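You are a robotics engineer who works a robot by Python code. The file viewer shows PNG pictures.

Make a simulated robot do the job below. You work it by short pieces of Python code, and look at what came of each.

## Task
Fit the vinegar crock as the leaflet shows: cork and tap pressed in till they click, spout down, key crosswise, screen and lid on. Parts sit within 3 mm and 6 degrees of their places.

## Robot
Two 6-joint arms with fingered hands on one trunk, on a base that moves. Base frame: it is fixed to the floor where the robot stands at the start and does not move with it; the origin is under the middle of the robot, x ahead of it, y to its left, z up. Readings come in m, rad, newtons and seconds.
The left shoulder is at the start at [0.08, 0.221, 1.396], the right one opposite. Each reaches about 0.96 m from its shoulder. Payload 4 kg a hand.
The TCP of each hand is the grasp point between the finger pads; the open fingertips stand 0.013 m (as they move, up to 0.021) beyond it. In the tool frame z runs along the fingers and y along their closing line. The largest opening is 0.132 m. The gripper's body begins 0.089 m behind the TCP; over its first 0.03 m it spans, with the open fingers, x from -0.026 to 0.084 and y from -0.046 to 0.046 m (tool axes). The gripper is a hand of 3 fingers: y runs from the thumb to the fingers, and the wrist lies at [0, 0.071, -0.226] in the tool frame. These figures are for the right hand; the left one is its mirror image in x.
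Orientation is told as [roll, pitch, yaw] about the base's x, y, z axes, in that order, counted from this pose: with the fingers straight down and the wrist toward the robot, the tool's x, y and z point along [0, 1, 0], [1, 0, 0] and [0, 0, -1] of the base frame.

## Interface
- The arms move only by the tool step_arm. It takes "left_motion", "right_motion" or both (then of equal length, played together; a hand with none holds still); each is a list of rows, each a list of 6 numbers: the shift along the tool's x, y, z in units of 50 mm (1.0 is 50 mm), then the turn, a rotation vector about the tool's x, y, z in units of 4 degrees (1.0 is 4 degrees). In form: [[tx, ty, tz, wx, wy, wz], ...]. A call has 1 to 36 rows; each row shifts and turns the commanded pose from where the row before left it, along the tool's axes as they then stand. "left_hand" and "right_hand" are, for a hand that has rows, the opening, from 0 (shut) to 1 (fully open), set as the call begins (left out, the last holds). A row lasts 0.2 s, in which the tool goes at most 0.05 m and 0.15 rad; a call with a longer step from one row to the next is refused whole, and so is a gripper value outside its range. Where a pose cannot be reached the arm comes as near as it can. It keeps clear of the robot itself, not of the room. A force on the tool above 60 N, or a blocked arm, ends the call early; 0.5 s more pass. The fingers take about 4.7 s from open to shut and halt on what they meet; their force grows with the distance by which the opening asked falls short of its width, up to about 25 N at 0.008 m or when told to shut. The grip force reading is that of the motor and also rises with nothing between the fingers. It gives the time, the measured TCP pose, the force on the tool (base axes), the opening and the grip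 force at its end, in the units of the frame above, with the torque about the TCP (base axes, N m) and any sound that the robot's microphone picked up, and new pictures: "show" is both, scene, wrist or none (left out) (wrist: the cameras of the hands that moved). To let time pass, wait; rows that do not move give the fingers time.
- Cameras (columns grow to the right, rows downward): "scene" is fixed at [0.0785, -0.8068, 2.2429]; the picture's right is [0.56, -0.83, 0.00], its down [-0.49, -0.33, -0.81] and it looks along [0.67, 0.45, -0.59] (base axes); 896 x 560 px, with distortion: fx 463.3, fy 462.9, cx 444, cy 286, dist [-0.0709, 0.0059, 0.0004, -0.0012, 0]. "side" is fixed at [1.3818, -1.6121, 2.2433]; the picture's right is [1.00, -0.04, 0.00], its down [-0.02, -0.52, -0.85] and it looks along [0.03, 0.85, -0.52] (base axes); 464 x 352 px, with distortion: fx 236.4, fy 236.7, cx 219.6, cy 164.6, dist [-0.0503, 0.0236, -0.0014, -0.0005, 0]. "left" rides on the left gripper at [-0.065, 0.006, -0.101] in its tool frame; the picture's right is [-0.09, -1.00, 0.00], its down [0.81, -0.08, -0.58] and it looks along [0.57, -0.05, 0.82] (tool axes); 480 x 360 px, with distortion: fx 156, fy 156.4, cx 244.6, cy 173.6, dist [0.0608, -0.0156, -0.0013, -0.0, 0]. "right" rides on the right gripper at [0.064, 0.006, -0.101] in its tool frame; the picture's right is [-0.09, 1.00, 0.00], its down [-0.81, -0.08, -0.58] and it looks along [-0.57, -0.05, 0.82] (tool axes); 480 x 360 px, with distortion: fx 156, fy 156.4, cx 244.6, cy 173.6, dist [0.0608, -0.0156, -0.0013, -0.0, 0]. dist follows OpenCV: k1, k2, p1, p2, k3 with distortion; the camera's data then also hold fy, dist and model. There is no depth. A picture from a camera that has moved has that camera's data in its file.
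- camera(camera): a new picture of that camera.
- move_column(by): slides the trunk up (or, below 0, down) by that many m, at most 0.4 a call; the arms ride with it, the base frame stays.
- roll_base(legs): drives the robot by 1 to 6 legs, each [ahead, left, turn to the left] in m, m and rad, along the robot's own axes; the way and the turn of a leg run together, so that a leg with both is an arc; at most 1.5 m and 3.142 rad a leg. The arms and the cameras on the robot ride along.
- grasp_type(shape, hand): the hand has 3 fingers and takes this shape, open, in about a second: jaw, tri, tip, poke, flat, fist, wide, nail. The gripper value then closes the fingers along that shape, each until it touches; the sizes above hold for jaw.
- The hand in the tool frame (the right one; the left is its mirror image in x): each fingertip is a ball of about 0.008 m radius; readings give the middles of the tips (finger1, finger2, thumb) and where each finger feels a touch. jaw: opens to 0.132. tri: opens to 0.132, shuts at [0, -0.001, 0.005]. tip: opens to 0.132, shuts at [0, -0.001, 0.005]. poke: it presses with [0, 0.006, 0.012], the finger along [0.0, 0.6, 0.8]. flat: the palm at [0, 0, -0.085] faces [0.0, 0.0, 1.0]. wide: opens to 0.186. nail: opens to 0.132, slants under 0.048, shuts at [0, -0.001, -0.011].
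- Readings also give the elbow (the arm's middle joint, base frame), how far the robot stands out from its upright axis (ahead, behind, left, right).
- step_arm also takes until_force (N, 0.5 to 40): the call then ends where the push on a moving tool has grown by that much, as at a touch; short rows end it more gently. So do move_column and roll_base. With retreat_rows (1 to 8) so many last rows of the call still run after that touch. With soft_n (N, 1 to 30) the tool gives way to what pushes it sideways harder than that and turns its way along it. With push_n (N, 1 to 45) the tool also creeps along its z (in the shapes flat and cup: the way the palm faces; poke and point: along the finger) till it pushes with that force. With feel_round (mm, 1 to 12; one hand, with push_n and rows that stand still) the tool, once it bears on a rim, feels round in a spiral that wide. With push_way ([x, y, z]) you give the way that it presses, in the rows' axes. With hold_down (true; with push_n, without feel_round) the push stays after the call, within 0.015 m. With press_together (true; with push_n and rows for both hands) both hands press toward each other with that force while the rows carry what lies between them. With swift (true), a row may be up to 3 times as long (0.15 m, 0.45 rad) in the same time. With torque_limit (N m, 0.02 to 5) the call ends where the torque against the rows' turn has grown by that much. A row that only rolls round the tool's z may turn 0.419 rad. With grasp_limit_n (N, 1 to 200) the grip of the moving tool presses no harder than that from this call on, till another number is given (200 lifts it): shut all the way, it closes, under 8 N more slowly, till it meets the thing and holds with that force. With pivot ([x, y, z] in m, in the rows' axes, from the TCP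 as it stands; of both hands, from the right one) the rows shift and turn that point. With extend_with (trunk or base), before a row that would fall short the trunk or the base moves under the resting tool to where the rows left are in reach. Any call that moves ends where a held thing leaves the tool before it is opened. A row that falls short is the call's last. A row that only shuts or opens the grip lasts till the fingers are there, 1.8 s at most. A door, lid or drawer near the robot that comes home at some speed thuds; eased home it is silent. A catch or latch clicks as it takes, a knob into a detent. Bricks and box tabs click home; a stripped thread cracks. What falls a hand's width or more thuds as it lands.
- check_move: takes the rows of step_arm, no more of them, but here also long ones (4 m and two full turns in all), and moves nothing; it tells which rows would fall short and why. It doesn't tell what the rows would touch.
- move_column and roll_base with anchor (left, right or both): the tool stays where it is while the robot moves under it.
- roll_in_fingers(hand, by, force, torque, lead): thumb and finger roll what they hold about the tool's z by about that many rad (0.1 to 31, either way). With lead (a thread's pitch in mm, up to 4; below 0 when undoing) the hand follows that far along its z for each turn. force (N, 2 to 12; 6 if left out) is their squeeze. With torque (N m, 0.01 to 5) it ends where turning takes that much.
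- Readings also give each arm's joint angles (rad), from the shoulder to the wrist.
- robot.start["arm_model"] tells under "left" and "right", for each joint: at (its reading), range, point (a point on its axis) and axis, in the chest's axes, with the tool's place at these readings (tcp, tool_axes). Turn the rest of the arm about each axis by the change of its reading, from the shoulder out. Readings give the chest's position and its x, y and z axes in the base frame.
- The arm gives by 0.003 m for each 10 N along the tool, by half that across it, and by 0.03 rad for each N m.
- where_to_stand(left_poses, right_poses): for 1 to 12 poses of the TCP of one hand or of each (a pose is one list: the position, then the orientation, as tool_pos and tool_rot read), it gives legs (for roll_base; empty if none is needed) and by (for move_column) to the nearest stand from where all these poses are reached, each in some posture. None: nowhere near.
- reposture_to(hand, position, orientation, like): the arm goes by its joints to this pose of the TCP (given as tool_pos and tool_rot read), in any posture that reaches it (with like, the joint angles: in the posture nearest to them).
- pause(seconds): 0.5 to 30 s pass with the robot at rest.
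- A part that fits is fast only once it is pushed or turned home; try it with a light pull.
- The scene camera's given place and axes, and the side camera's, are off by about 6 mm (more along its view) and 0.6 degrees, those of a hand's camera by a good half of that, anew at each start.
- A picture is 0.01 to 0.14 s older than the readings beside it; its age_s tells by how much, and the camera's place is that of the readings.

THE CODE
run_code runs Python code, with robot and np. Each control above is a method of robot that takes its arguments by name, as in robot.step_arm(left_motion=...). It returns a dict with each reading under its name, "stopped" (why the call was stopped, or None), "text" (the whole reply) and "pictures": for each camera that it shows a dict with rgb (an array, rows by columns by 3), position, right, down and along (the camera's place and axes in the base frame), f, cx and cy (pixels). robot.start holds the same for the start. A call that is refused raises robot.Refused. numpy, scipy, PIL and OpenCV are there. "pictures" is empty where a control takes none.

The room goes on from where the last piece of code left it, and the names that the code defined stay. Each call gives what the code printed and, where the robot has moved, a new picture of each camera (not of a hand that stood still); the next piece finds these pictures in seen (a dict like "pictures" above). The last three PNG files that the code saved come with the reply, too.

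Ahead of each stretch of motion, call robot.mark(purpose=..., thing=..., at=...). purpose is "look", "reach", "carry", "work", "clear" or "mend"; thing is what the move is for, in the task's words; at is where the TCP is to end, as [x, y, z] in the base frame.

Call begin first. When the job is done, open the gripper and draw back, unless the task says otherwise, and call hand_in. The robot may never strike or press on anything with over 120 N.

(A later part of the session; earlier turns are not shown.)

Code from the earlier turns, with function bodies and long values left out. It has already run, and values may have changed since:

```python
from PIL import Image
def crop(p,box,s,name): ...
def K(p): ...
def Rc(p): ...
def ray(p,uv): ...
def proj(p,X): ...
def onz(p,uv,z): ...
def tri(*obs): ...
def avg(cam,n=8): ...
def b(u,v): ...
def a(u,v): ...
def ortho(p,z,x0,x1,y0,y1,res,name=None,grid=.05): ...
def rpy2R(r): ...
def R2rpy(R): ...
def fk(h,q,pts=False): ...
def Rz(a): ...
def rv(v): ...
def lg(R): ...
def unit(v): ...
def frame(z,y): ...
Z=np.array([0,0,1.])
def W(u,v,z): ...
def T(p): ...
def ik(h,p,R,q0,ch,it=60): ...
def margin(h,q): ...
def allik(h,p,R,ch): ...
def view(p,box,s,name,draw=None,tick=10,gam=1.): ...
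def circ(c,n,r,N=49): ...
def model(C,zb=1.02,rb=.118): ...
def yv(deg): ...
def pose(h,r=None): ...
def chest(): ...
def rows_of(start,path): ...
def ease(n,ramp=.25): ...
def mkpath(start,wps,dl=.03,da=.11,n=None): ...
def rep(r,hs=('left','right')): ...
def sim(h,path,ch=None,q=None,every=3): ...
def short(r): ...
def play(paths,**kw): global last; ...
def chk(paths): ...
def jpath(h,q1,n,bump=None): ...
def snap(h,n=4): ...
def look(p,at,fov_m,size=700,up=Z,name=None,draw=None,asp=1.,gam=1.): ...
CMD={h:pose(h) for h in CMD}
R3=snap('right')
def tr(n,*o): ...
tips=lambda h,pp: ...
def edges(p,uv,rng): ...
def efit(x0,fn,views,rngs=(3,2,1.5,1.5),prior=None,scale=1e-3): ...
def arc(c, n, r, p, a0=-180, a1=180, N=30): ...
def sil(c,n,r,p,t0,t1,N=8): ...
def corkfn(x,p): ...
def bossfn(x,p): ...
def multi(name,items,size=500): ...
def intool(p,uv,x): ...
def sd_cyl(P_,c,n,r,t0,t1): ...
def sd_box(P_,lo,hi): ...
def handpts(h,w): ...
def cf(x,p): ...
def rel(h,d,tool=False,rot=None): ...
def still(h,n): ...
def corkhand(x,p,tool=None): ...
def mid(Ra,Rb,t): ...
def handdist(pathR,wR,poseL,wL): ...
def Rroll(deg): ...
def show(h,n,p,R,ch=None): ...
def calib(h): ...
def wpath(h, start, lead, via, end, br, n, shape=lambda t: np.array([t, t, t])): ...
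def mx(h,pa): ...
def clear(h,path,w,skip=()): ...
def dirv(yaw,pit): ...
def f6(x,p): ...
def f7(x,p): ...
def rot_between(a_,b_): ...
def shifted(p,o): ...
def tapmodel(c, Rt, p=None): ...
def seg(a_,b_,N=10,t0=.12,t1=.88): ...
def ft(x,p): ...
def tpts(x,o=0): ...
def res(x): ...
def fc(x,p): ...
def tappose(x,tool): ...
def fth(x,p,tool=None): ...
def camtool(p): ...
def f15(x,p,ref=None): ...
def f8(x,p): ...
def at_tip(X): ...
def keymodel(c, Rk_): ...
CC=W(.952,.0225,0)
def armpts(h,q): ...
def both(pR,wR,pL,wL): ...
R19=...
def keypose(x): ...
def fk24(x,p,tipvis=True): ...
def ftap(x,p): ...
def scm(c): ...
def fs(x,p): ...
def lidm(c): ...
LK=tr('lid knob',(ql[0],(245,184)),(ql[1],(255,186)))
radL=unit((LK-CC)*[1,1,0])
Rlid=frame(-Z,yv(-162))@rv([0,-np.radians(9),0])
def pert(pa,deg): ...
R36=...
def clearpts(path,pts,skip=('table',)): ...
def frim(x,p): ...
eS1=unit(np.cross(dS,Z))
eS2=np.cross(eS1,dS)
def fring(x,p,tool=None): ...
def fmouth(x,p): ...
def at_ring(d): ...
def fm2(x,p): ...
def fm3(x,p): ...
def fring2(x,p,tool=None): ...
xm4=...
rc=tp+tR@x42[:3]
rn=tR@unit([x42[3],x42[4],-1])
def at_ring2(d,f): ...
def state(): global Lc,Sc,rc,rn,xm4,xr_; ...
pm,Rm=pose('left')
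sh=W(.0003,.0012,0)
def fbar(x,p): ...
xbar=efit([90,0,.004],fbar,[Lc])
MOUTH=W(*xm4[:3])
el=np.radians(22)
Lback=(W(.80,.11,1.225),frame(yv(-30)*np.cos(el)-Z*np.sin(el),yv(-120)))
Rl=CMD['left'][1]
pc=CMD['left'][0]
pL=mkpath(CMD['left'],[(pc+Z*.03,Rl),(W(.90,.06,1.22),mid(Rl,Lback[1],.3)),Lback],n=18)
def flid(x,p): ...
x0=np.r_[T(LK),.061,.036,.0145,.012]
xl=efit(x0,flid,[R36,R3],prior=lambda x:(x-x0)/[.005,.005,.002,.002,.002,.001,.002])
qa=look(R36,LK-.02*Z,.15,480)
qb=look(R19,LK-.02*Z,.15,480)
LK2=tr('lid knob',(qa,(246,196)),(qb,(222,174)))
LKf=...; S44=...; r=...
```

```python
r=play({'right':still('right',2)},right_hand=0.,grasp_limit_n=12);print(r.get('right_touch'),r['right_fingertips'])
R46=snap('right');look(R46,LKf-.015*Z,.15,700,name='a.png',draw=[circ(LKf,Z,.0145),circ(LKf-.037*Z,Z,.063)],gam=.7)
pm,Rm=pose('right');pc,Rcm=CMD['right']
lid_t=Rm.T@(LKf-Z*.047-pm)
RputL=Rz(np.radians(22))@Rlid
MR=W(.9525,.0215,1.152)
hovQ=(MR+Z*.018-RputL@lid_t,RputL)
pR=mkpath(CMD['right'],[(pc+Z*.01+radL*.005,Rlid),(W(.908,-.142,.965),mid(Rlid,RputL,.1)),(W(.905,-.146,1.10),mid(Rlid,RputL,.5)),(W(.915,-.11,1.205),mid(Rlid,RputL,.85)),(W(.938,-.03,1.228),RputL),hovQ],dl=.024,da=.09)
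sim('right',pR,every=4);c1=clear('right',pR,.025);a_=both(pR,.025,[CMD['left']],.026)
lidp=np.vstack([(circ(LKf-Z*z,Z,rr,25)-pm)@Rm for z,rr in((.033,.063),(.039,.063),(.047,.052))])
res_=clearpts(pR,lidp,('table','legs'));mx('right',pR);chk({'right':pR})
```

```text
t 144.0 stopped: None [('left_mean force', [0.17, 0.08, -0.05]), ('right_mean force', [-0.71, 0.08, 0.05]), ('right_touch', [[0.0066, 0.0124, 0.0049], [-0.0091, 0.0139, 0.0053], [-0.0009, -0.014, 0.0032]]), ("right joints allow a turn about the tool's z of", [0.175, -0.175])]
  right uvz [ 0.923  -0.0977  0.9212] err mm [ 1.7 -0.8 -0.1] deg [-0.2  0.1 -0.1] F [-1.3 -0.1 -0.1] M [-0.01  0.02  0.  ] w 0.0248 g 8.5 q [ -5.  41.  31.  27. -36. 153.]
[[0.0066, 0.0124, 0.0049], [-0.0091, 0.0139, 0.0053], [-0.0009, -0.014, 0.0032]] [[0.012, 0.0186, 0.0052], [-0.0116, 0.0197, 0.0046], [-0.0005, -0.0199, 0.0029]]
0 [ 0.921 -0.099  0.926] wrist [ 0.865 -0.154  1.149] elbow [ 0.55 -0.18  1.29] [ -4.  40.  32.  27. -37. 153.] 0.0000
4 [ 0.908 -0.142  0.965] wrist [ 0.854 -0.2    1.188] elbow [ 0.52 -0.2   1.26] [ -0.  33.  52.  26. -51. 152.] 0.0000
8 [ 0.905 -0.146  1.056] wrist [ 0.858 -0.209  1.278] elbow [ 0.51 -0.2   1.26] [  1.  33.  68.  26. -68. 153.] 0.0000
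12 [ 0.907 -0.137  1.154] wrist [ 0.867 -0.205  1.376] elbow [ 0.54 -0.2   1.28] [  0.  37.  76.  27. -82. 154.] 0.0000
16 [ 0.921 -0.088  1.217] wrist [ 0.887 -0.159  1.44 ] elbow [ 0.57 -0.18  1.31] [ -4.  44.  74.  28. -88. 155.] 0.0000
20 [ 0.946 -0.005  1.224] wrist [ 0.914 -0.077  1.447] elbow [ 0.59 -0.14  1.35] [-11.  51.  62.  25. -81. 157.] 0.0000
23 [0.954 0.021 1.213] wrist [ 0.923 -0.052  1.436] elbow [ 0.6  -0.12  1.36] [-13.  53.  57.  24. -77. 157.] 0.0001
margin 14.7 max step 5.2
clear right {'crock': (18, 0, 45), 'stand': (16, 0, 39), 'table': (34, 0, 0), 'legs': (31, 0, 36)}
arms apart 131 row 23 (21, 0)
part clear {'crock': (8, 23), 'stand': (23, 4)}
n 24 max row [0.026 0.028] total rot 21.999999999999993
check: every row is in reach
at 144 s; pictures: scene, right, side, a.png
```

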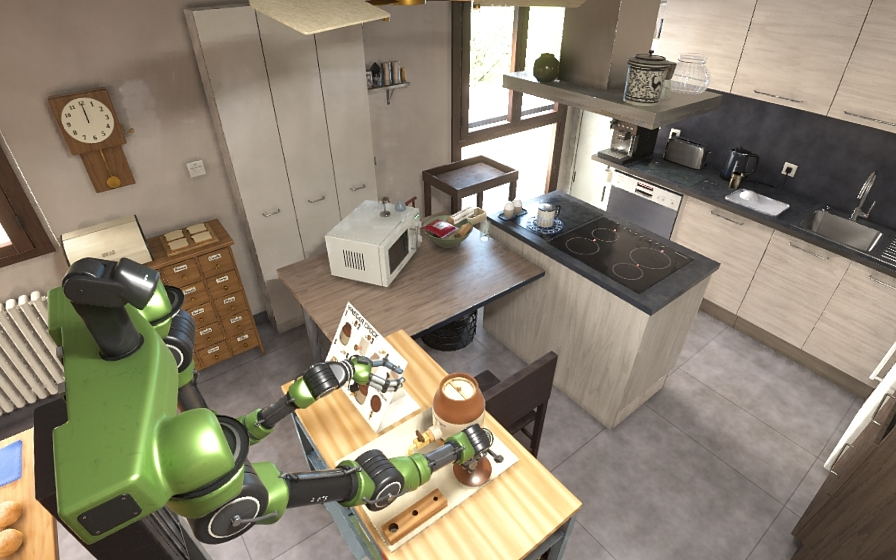

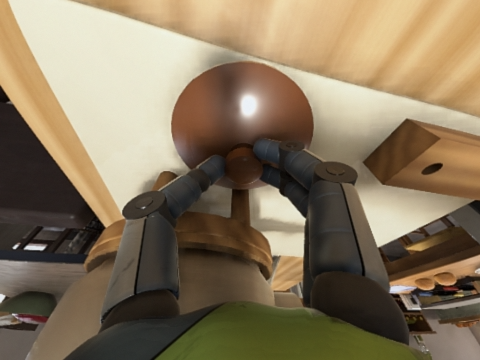

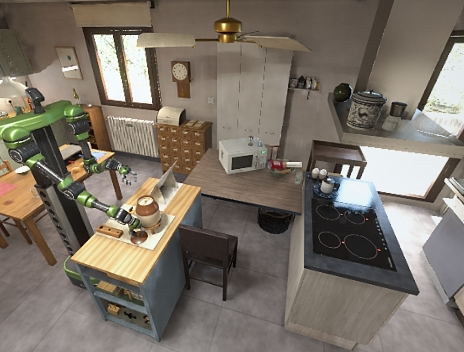

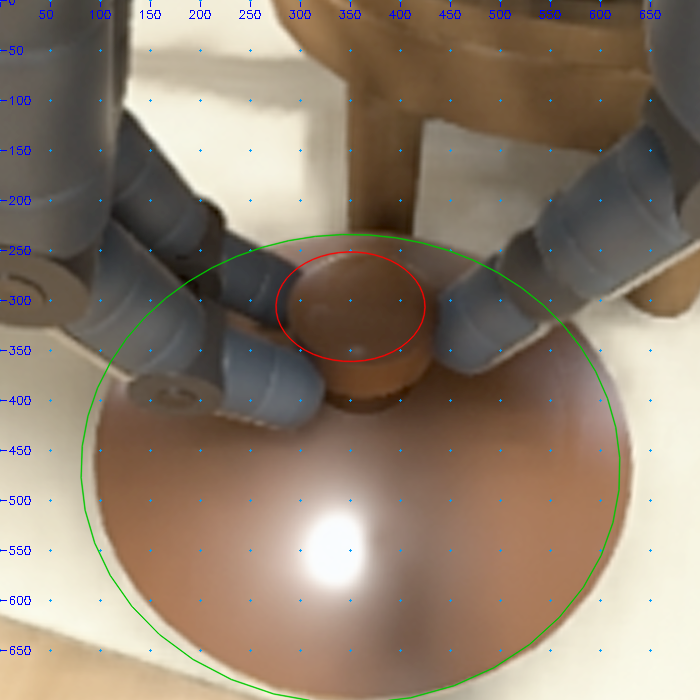

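```python
robot.mark(purpose='carry',thing='lid',at=(hovQ[0]-Z*.026).tolist())
r=play({'right':still('right',1)+pR[:3]});print(r.get('right_touch'))
if r['ok'] and len(r.get('right_touch') or [])==3 and r['right_finger_force']>7 and r['right_gripper_width']>.015:
    r=play({'right':pR[3:]});print(r.get('right_touch'))
R47=snap('right');L47=snap('left');S47=snap('scene')
multi('a.png',[(R47,MR+.03*Z,.17,Z,[]),(S47,MR+.02*Z+.01*eS1,.17,Z,[])],600)
q47=look(L47,MR+.02*Z,.12,800,name='b.png',asp=1.4)
```

```text
t 145.4 stopped: None [('right_touch', [[0.0068, 0.0132, 0.0046], [-0.0086, 0.0136, 0.0049], [-0.001, -0.0138, 0.003]]), ("right joints allow a turn about the tool's z of", [0.175, -0.524])]
  right uvz [ 0.9183 -0.1154  0.9436] err mm [ 1.9 -0.8  1.3] deg [-0.3  0.1 -0.2] F [ 0.  -0.6 -1.3] M [ 0.01 -0.02 -0.01] w 0.0248 g 11.9 q [ -3.  36.  44.  24. -45. 155.]
[[0.0068, 0.0132, 0.0046], [-0.0086, 0.0136, 0.0049], [-0.001, -0.0138, 0.003]]
t 150.7 stopped: None [('right_touch', [[0.0074, 0.0134, 0.0053], [-0.009, 0.0143, 0.0048], [-0.001, -0.0139, 0.0026]]), ("right joints allow a turn about the tool's z of", [0.175, -0.873])]
  right uvz [0.957  0.0203 1.2143] err mm [ 3.  -0.3  1.1] deg [-0.3  0.2 -0.5] F [-0.2  0.3 -2.3] M [-0.02 -0.02 -0.01] w 0.0248 g 12.2 q [-13.  53.  57.  24. -77. 158.]
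[[0.0074, 0.0134, 0.0053], [-0.009, 0.0143, 0.0048], [-0.001, -0.0139, 0.0026]]
at 151 s; pictures: scene, right, side, a.png, b.png
```

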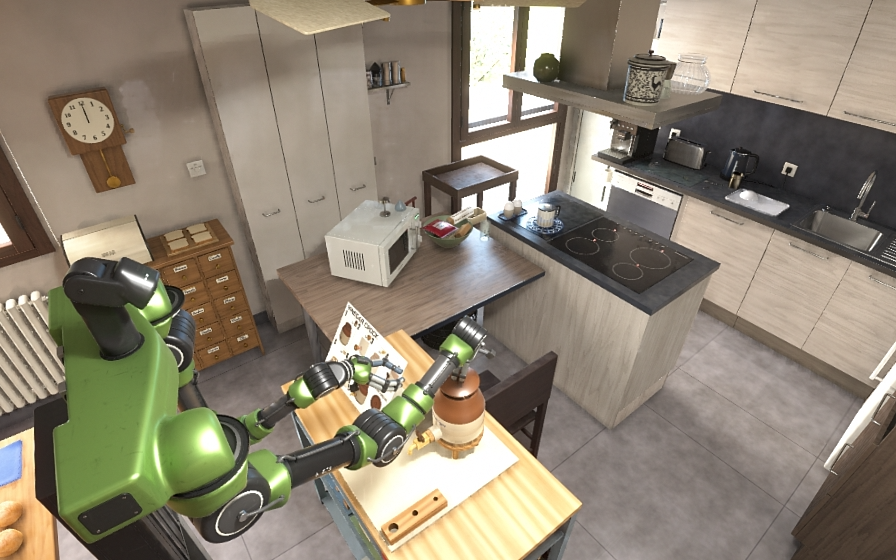

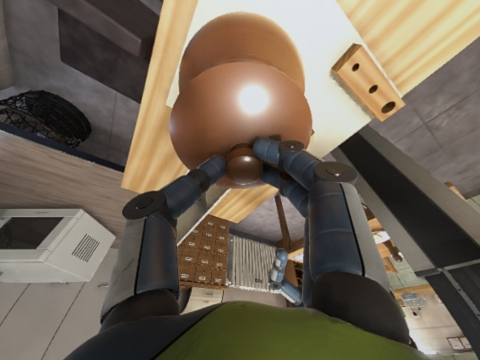

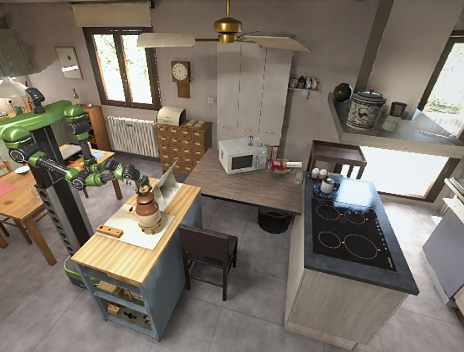

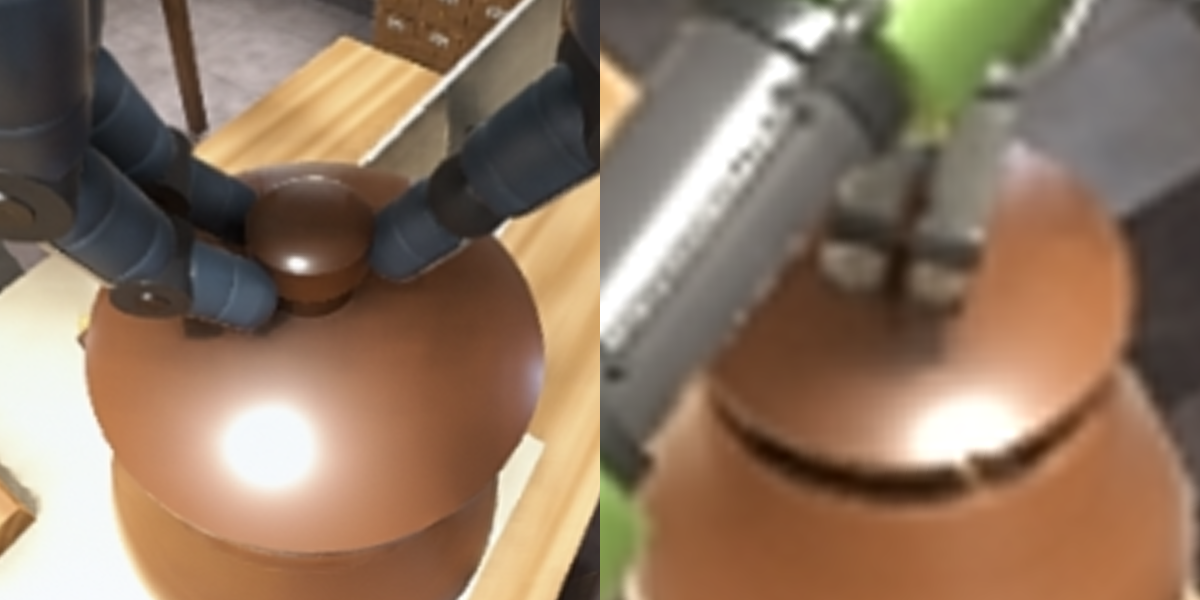

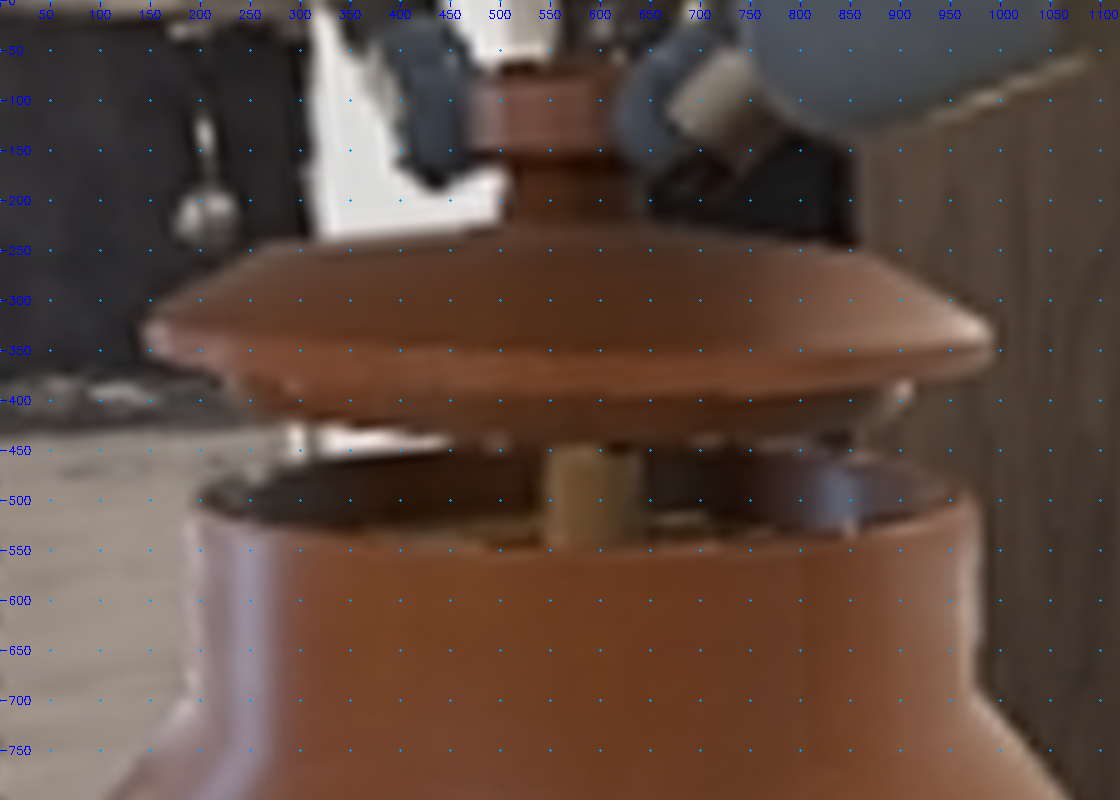

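```python
pm,Rm=pose('right');pc,Rcm=CMD['right'];sh=W(-.0022,-.0014,0)
pR=[(pc+sh*min(1,s/.008)-Z*s,Rcm) for s in(.003,.007,.011,.014,.0165,.0185,.020,.0215,.023,.0245,.026,.0275)]
robot.mark(purpose='carry',thing='lid',at=(pm+sh-Z*.022).tolist())
r=play({'right':pR},until_force=6);print(r.get('right_touch'),'moved',T(pose('right')[0]-pm))
R48=snap('right');L48=snap('left');S48=snap('scene')
multi('a.png',[(R48,MR+.01*Z,.17,Z,[]),(S48,MR+.01*eS1,.17,Z,[])],600)
q48=look(L48,MR+.02*Z,.12,800,name='b.png',asp=1.4)
```

```text
t 152.7 stopped: stopped in row 8 (right hand): the force on the tool changed by as much as was asked; the commanded pose now lies on the row's line, as far along as the tool got [('right_touch', [[0.0061, 0.013, 0.0051], [-0.0091, 0.0133, 0.0039], [-0.0016, -0.0151, 0.0041]]), ("right joints allow a turn about the tool's z of", [0.175, -0.873]), ('stopped in row 8 (right hand)', "the force on the tool changed by as much as was asked; the commanded pose now lies on the row's line, as far along as the tool got")]
  right uvz [0.9561 0.0185 1.1989] err mm [ 4.2 -0.8 13.2] deg [-0.3  0.2 -0.5] F [1.9 0.7 0.3] M [-0.02 -0.02  0.  ] w 0.0241 g 12.2 q [-13.  52.  57.  24. -76. 157.]
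[[0.0061, 0.013, 0.0051], [-0.0091, 0.0133, 0.0039], [-0.0016, -0.0151, 0.0041]] moved [-0.001  -0.0018 -0.0154]
at 153 s; pictures: scene, right, side, a.png, b.png
```

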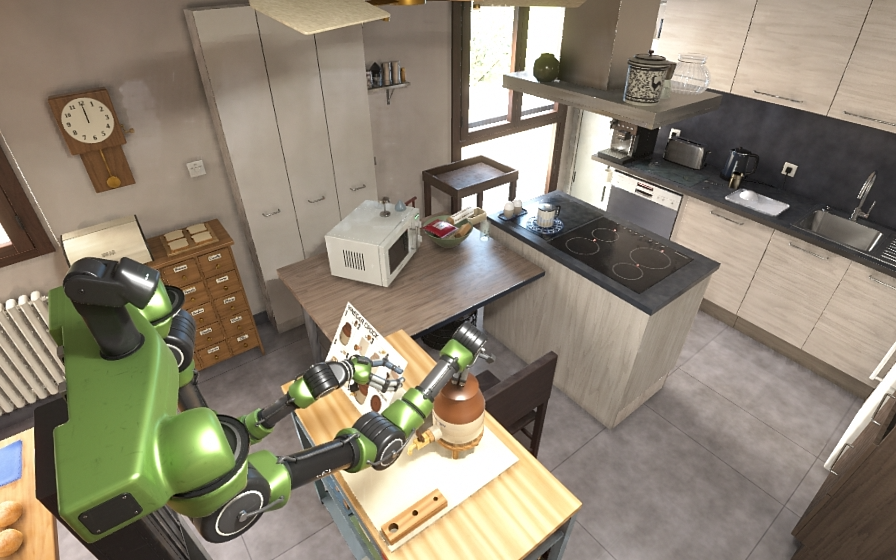

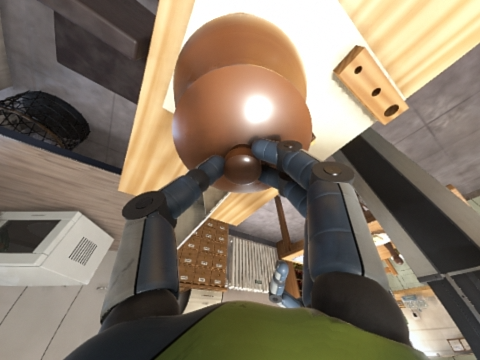

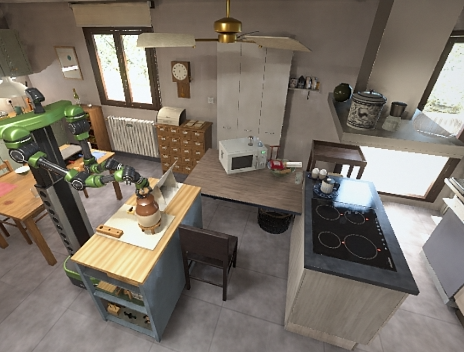

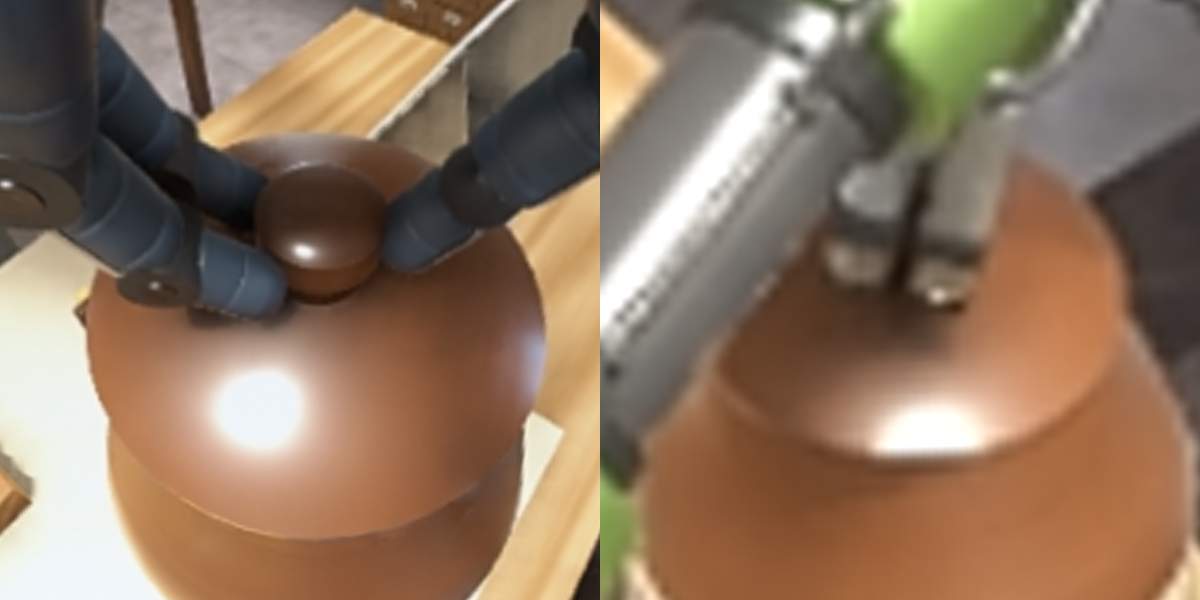

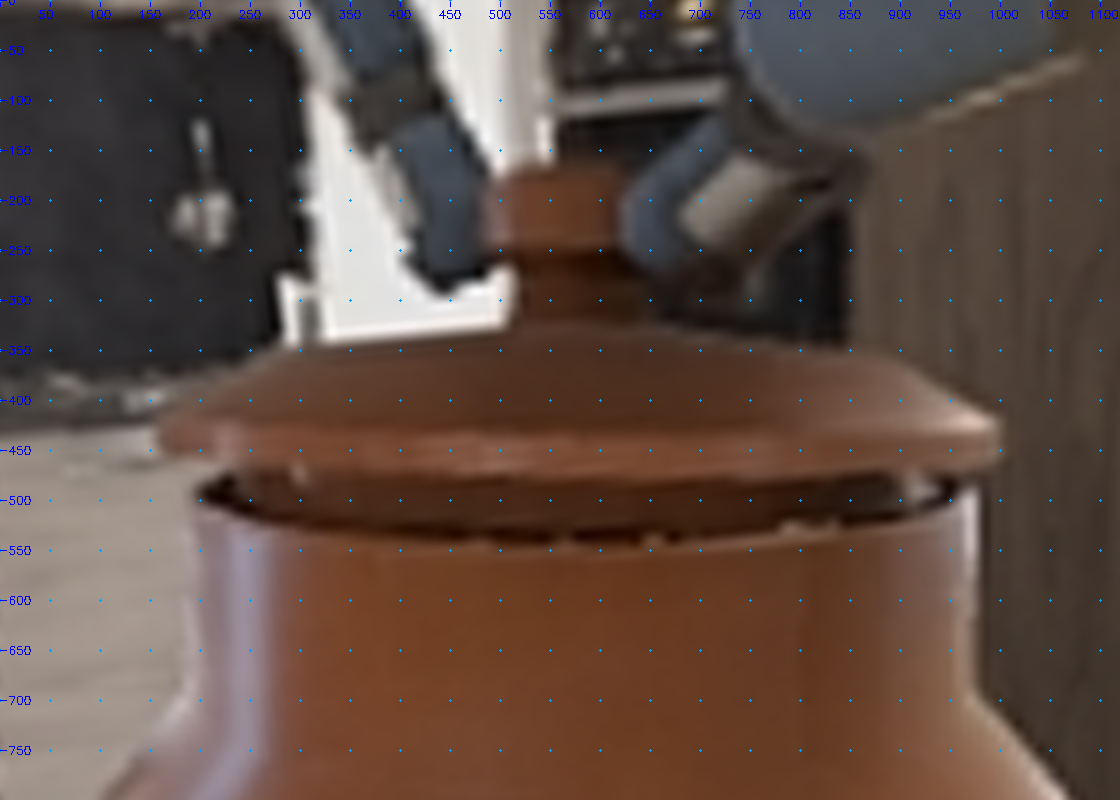

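```python
def flid2(x,p):
    # x: lid rim (underside) centre minus mouth centre, tilt, lid radius, then mouth centre as seen by each camera
    d=W(*x[:3]);n=unit(W(x[3],x[4],1));rl=x[5]
    if p.get('h')=='left':
        m=W(*x[6:9]);c=m+d
        return [arc(m,Z,.0572,p,-70,70,30),arc(c,n,rl-.0005,p,-75,75,40)]+sil(m,Z,.0585,p,-.025,-.004,12)+sil(c,n,rl,p,.0015,.004,6)
    if p.get('h')=='right':
        m=W(*x[9:12]);c=m+d
        return [arc(c+.003*n,n,rl,p,-100,105,50),arc(c+.005*n,n,rl,p,150,205,12),arc(m-.074*Z,Z,.0811,p,-60,60,40),arc(c+.037*n,n,.0142,p,140,220,8)]
    m=MR+x[12]*eS1+x[13]*eS2;c=m+d
    if p is S44: return [arc(m,Z,.0585,p,130,230,20),arc(m-.074*Z,Z,.0811,p,-70,70,30)]
    return [arc(c+.003*n,n,rl,p,-30,20,10),arc(c+.003*n,n,rl,p,85,140,14)]
def lidstate(views,x0):
    sgl=np.array([.01,.01,.01,.2,.2,.001]+[.005]*6+[.005]*2)
    x=efit(x0,flid2,views,rngs=(3,2,1.5,1.2),prior=lambda x:np.tile((x-x0)/sgl/10,30))
    multi('a.png',[(p,MR+(.01*eS1 if 'h' not in p else 0)-(.02*Z if p.get('h')=='right' else 0),.16 if p.get('h')!='right' else .24,Z,flid2(x,p)) for p in views[:3]],500);return x
xl2=lidstate([L48,R48,S48,S44],np.array([-.002,.001,.007,.06,-.035,.0625,.9525,.018,1.157,.955,.022,1.152,.0098,-.001]))
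```

```text
fit [-0.0007  0.0025  0.0069  0.0283 -0.0244  0.0622  0.953   0.0166  1.1594
  0.957   0.021   1.1562  0.0128 -0.0059] sd [0.0004 0.0003 0.0004 0.0048 0.0041 0.0002 0.0007 0.0005 0.0003 0.0003
 0.0002 0.0007 0.0009 0.0004] med res 0.04
at 153 s; pictures: a.png
```

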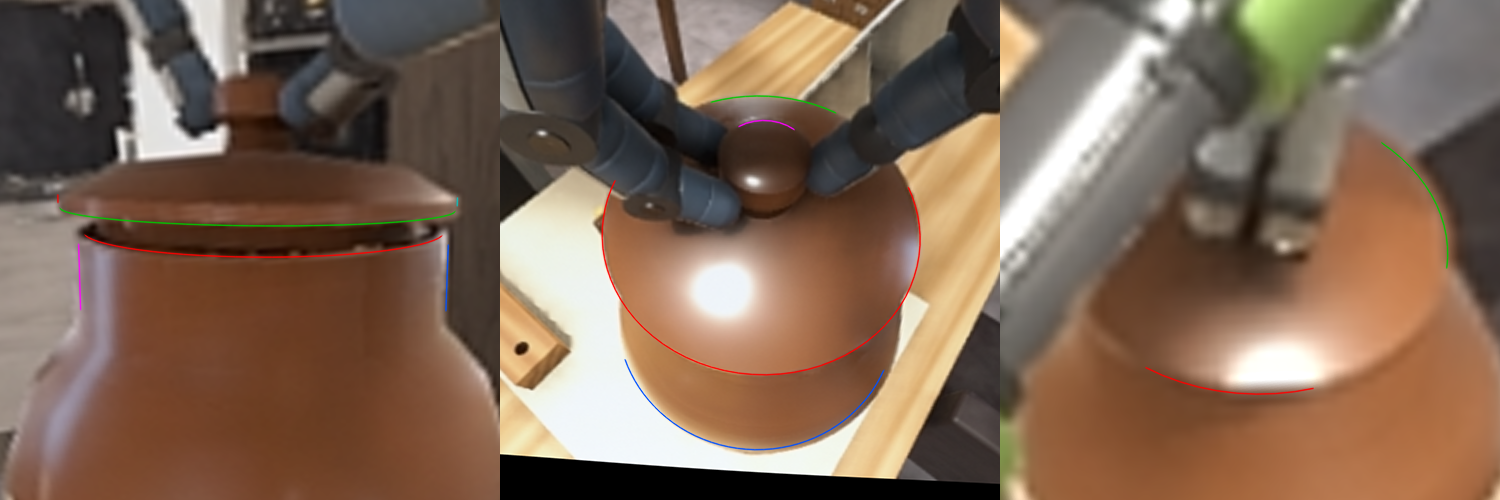

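```python
pm,Rm=pose('right');pc,Rcm=CMD['right'];sh=W(.0019,-.0018,0)
pR=[(pc+sh*.6,Rcm),(pc+sh-Z*.0005,Rcm)]+[(pc+sh-Z*s,Rcm) for s in(.002,.0035,.005,.0065,.008,.009,.010,.011,.012,.013)]
r=play({'right':pR},until_force=6);print(r.get('right_touch'),'moved',T(pose('right')[0]-pm))
R49=snap('right');L49=snap('left');S49=snap('scene')
x0=xl2.copy();x0[:3]+=T(pose('right')[0]-pm);x0[3:5]=0
xl3=lidstate([L49,R49,S49,S44],x0)
q49=look(L49,MR+.02*Z,.12,800,name='b.png',asp=1.4)
```

```text
t 154.6 stopped: stopped in row 7 (right hand): the force on the tool changed by as much as was asked; the commanded pose now lies on the row's line, as far along as the tool got [('right_touch', [[0.0074, 0.0119, 0.005], [-0.0093, 0.014, 0.0047], [-0.0011, -0.0143, 0.0035]]), ("right joints allow a turn about the tool's z of", [0.175, -0.873]), ('stopped in row 7 (right hand)', "the force on the tool changed by as much as was asked; the commanded pose now lies on the row's line, as far along as the tool got")]
  right uvz [0.9574 0.0169 1.1978] err mm [-0.5  0.3 11.9] deg [-0.  0. -0.] F [ 1.2 -0.  -0.8] M [ 0.03  0.03 -0.02] w 0.024 g 11.8 q [-13.  52.  56.  24. -76. 157.]
[[0.0074, 0.0119, 0.005], [-0.0093, 0.014, 0.0047], [-0.0011, -0.0143, 0.0035]] moved [ 0.0014 -0.0015 -0.0011]
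fit [-0.0031  0.0013  0.0064  0.0321 -0.0382  0.0621  0.9525  0.0171  1.1598
  0.9587  0.0211  1.1569  0.0165 -0.0056] sd [0.0002 0.0003 0.0004 0.0047 0.0043 0.0002 0.0007 0.0005 0.0002 0.0001
 0.0001 0.0006 0.0005 0.0004] med res 0.02
at 155 s; pictures: scene, side, a.png, b.png
```

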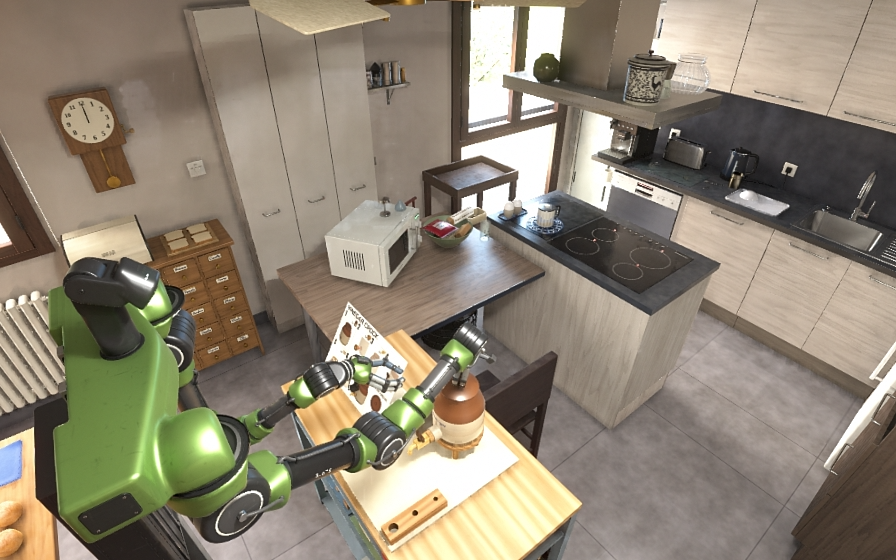

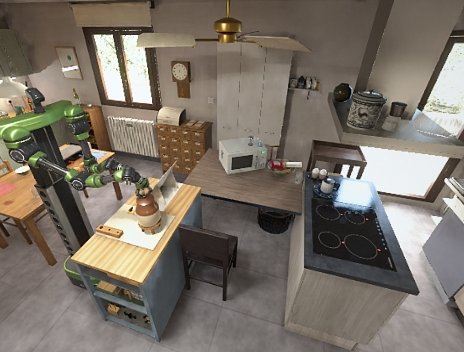

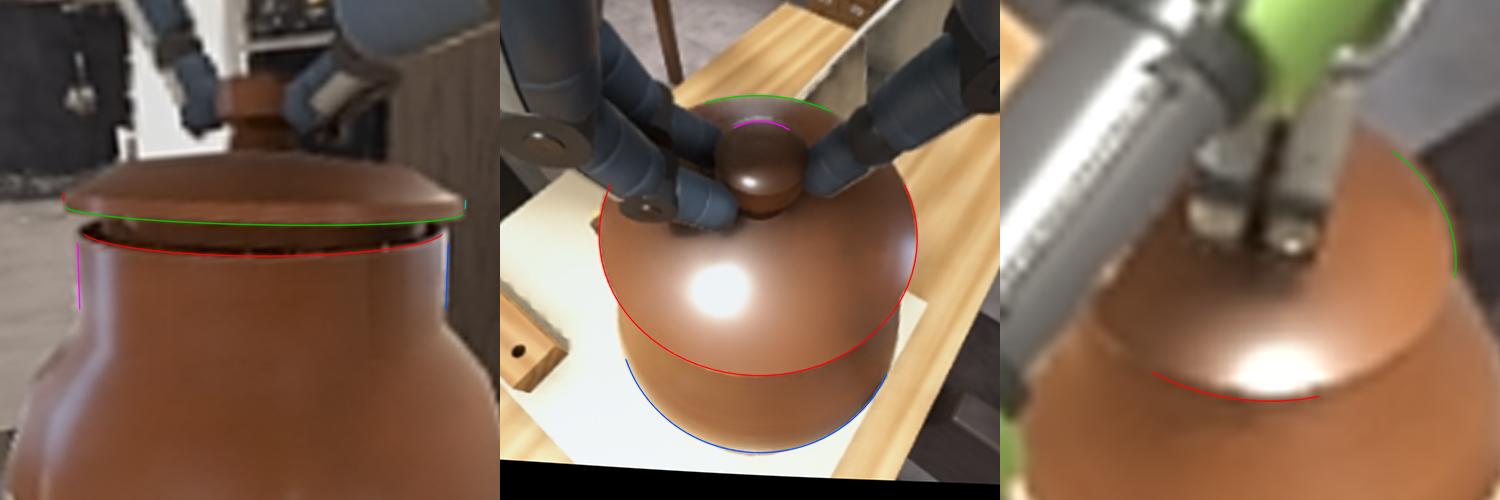

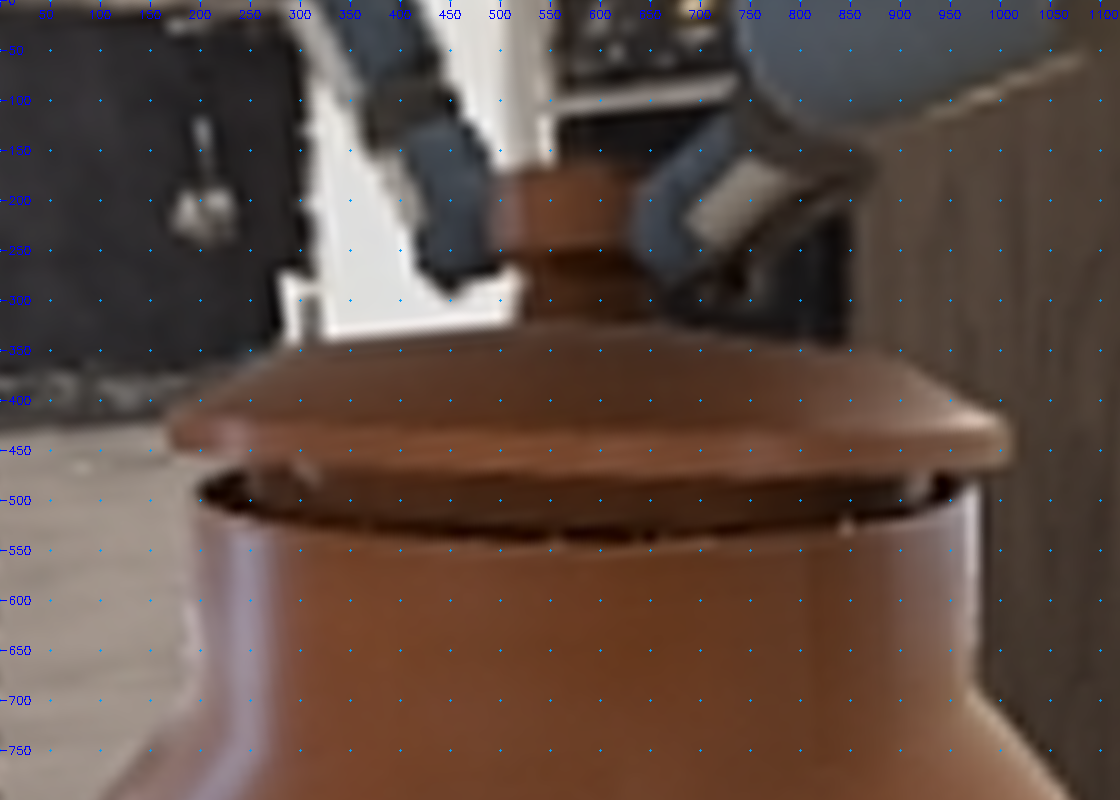

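```python
S49=avg('scene',10)
oS=.0128*eS1-.0059*eS2
ims=[]
for p in(S44,S49):
    q_=look(p,MR+oS-.02*Z,.19,700);ims.append(view(q_,(0,0,700,700),1,None,[circ(MR+oS,Z,.0585) if p is S44 else circ(MR+oS+.009*Z,W(.032,-.038,1),.0622),circ(MR+oS-.074*Z,Z,.0811)],tick=50))
Image.fromarray(np.hstack(ims)).save('a.png')
def fbody(x,p):
    m=W(x[0],x[1],x[2]);return [arc(m,Z,.0811,p,-68,68,60)]
for p in(R48,R49):
    xb_=efit([.957,.021,1.078],fbody,[p],rngs=(4,3,2,1.2),prior=lambda x:np.tile((x[2:]-1.078)/.0001/10,100))
    def fl(x,p):
        c=W(*x[:3]);n=unit(W(x[3],x[4],1));return [arc(c+.003*n,n,.0622,p,-100,105,50),arc(c+.005*n,n,.0622,p,150,205,12),arc(c+.037*n,n,.0142,p,140,220,8)]
    xl_=efit([.956,.022,1.163,.03,-.03],fl,[p]);print('lid-body',xl_[:3]-xb_)
multi('b.png',[(R49,MR-.03*Z,.22,Z,fbody(xb_,R49)+fl(xl_,R49))],800)
```

```text
fit [0.9603 0.0213 1.078 ] sd [0.0001 0.0001 0.    ] med res 0.0
fit [ 0.9562  0.0236  1.1631  0.0269 -0.0267] sd [0.0001 0.0001 0.0002 0.0065 0.0059] med res 0.26
lid-body [-0.0041  0.0023  0.0851]
fit [0.9591 0.0209 1.078 ] sd [0.0001 0.0001 0.    ] med res 0.0
fit [ 0.9555  0.0222  1.1633  0.0323 -0.0377] sd [0.0001 0.0002 0.0002 0.0062 0.0059] med res 0.25
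lid-body [-0.0036  0.0013  0.0853]
at 155 s; pictures: a.png, b.png
```

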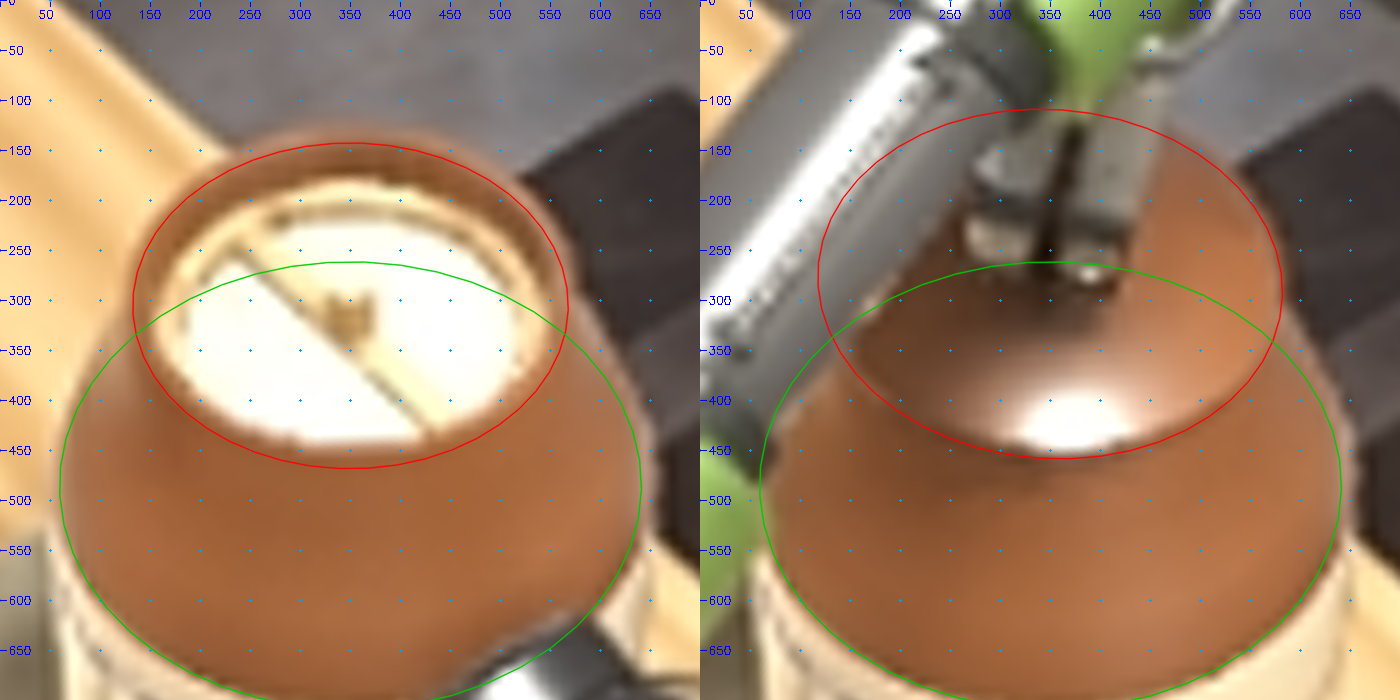

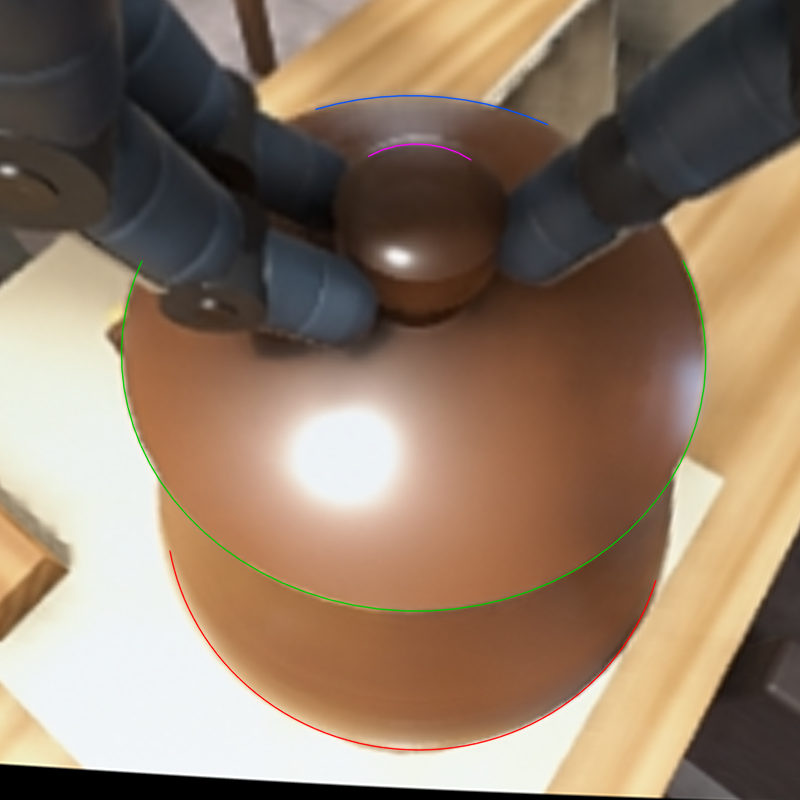

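```python
pm,Rm=pose('right');pc,Rcm=CMD['right'];d=yv(-18)
robot.mark(purpose='mend',thing='lid',at=(pm+d*.003-Z*.0065).tolist())
r=play({'right':[(pc+Z*.0008+d*.0008,Rcm)]})
pR=[(pc+Z*.0008+d*s,Rcm) for s in(.0015,.0022,.0029,.0036)]
r=play({'right':pR+[pR[-1]]*2},until_force=2.5);print(r.get('right_touch'),'moved',T(pose('right')[0]-pm))
R50=snap('right');L50=snap('left');S50=snap('scene')
def lidbody(p):
    xb_=efit([.957,.021,1.078],fbody,[p],rngs=(4,3,2,1.2),prior=lambda x:np.tile((x[2:]-1.078)/.0001/10,100))
    x0=np.r_[T(camtool(p)[0])+[-.001,.005,-.035],.015,-.015]
    xl_=efit(x0,fl,[p],rngs=(4,3,2,1.5,1.2));print('lid-body',xl_[:3]-xb_,'tilt',xl_[3:]);return xl_
xl_=lidbody(R50)
q50=look(L50,MR+.02*Z,.12,800,name='b.png',asp=1.4)
```

```text
t 155.0 stopped: None [('right_touch', [[0.007, 0.0119, 0.0043], [-0.0088, 0.0145, 0.0052], [-0.0007, -0.0141, 0.0038]]), ("right joints allow a turn about the tool's z of", [0.175, -0.873])]
  right uvz [0.9576 0.0172 1.1978] err mm [-0.6  0.5 -0.8] deg [ 0.2 -0.   0.1] F [ 1.3  0.9 -0.7] M [0.01 0.09 0.  ] w 0.024 g 12.6 q [-13.  52.  56.  24. -76. 157.]
t 156.3 stopped: None [('left_mean force', [0.01, -0.25, -0.28]), ('right_mean force', [-0.36, 0.39, -1.46]), ('right_touch', [[0.0072, 0.0119, 0.0051], [-0.0095, 0.0144, 0.0057], [-0.0004, -0.0137, 0.0041]]), ("right joints allow a turn about the tool's z of", [0.175, -0.873])]
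  right uvz [0.9607 0.0164 1.1961] err mm [-0.2  0.5 -2.5] deg [ 0.2 -0.   0.1] F [ 0.1  0.3 -2.4] M [ 0.03 -0.01  0.01] w 0.0236 g 11.7 q [-13.  53.  55.  25. -75. 156.]
[[0.0072, 0.0119, 0.0051], [-0.0095, 0.0144, 0.0057], [-0.0004, -0.0137, 0.0041]] moved [ 0.0033 -0.0006 -0.0017]
fit [0.9582 0.018  1.078 ] sd [0.0001 0.0001 0.    ] med res 0.01
fit [ 0.9578  0.0174  1.162  -0.0055 -0.038 ] sd [0.0001 0.0002 0.0002 0.0073 0.0081] med res 0.28
lid-body [-0.0004 -0.0006  0.084 ] tilt [-0.0055 -0.038 ]
at 156 s; pictures: scene, side, b.png
```

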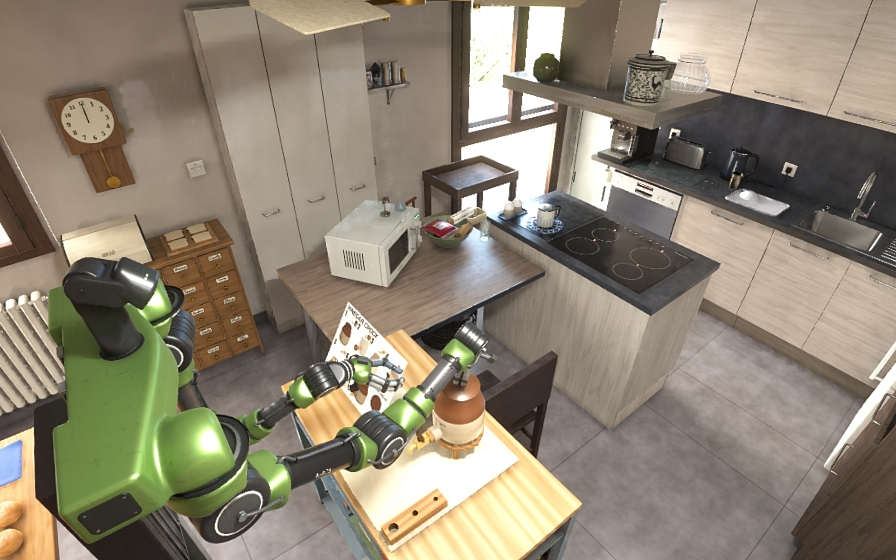

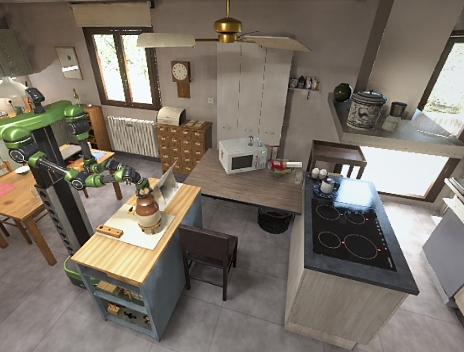

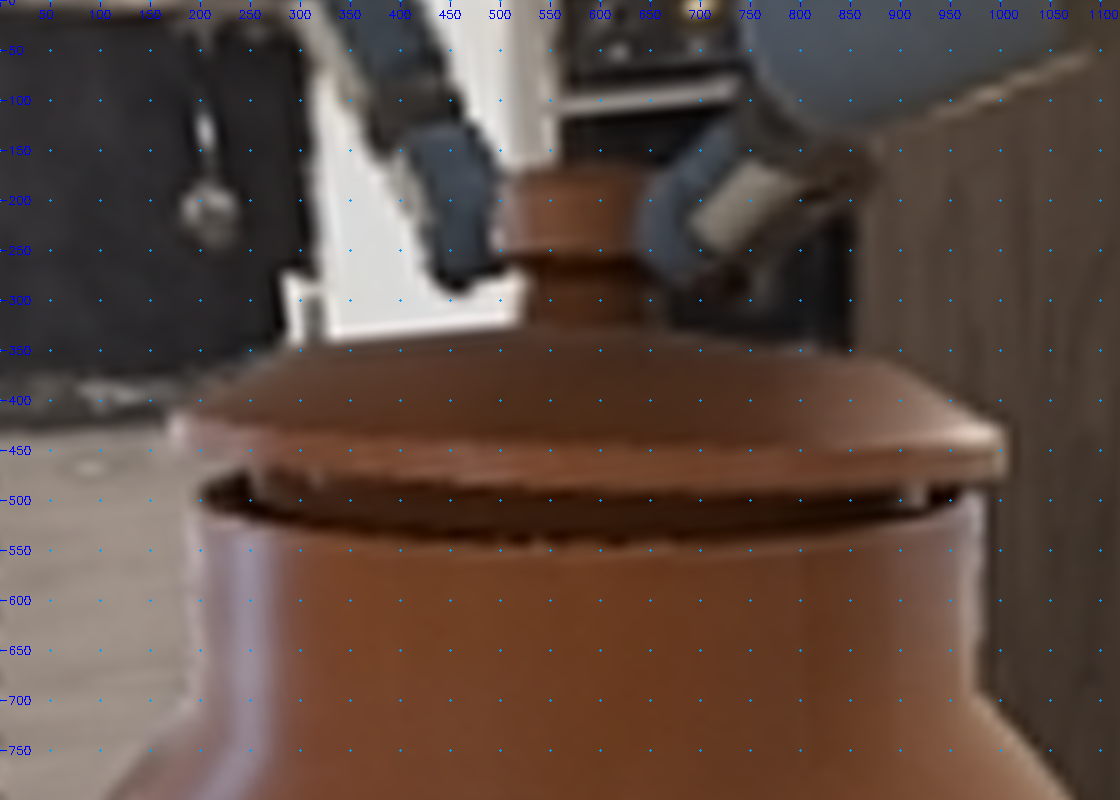

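```python
pm,Rm=pose('right');pc,Rcm=CMD['right'];rc_=pm+W(*xl_[:3])-camtool(R50)[0];full=lg(rot_between(W(xl_[3],xl_[4],1),Z))
pR=[at_ring2(-Z*s,min(.8,s/.0025)) for s in(.001,.0025,.004,.0052,.0062,.0072,.0082,.0092,.0102,.0112,.012)]
robot.mark(purpose='carry',thing='lid',at=(pm-Z*.0055).tolist())
r=play({'right':pR},until_force=8);print(r.get('right_touch'),'moved',T(pose('right')[0]-pm))
R51=snap('right');L51=snap('left')
xl_=lidbody(R51)
q51=look(L51,MR+.02*Z,.12,800,name='b.png',asp=1.4)
```

```text
t 158.6 stopped: stopped in row 9 (right hand): the force on the tool changed by as much as was asked; the commanded pose now lies on the row's line, as far along as the tool got [('right_touch', [[0.008, 0.0129, 0.0046], [-0.0091, 0.0154, 0.0047], [-0.0012, -0.013, 0.0025]]), ("right joints allow a turn about the tool's z of", [0.175, -0.698]), ('stopped in row 9 (right hand)', "the force on the tool changed by as much as was asked; the commanded pose now lies on the row's line, as far along as the tool got")]
  right uvz [0.9593 0.0185 1.1943] err mm [-1.7  1.6  7.6] deg [-0.1  0.   0.4] F [-2.9  0.9  0. ] M [-0.01 -0.   -0.04] w 0.0241 g 12.3 q [-14.  53.  54.  23. -75. 156.]
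[[0.008, 0.0129, 0.0046], [-0.0091, 0.0154, 0.0047], [-0.0012, -0.013, 0.0025]] moved [-0.0014  0.0022 -0.0018]
fit [0.9578 0.02   1.078 ] sd [0.0001 0.0001 0.    ] med res 0.0
fit [ 0.9572  0.0197  1.1578 -0.0339  0.0115] sd [0.0001 0.0001 0.0002 0.0057 0.0061] med res 0.21
lid-body [-0.0006 -0.0003  0.0798] tilt [-0.0339  0.0115]
at 159 s; pictures: scene, right, side, b.png
```

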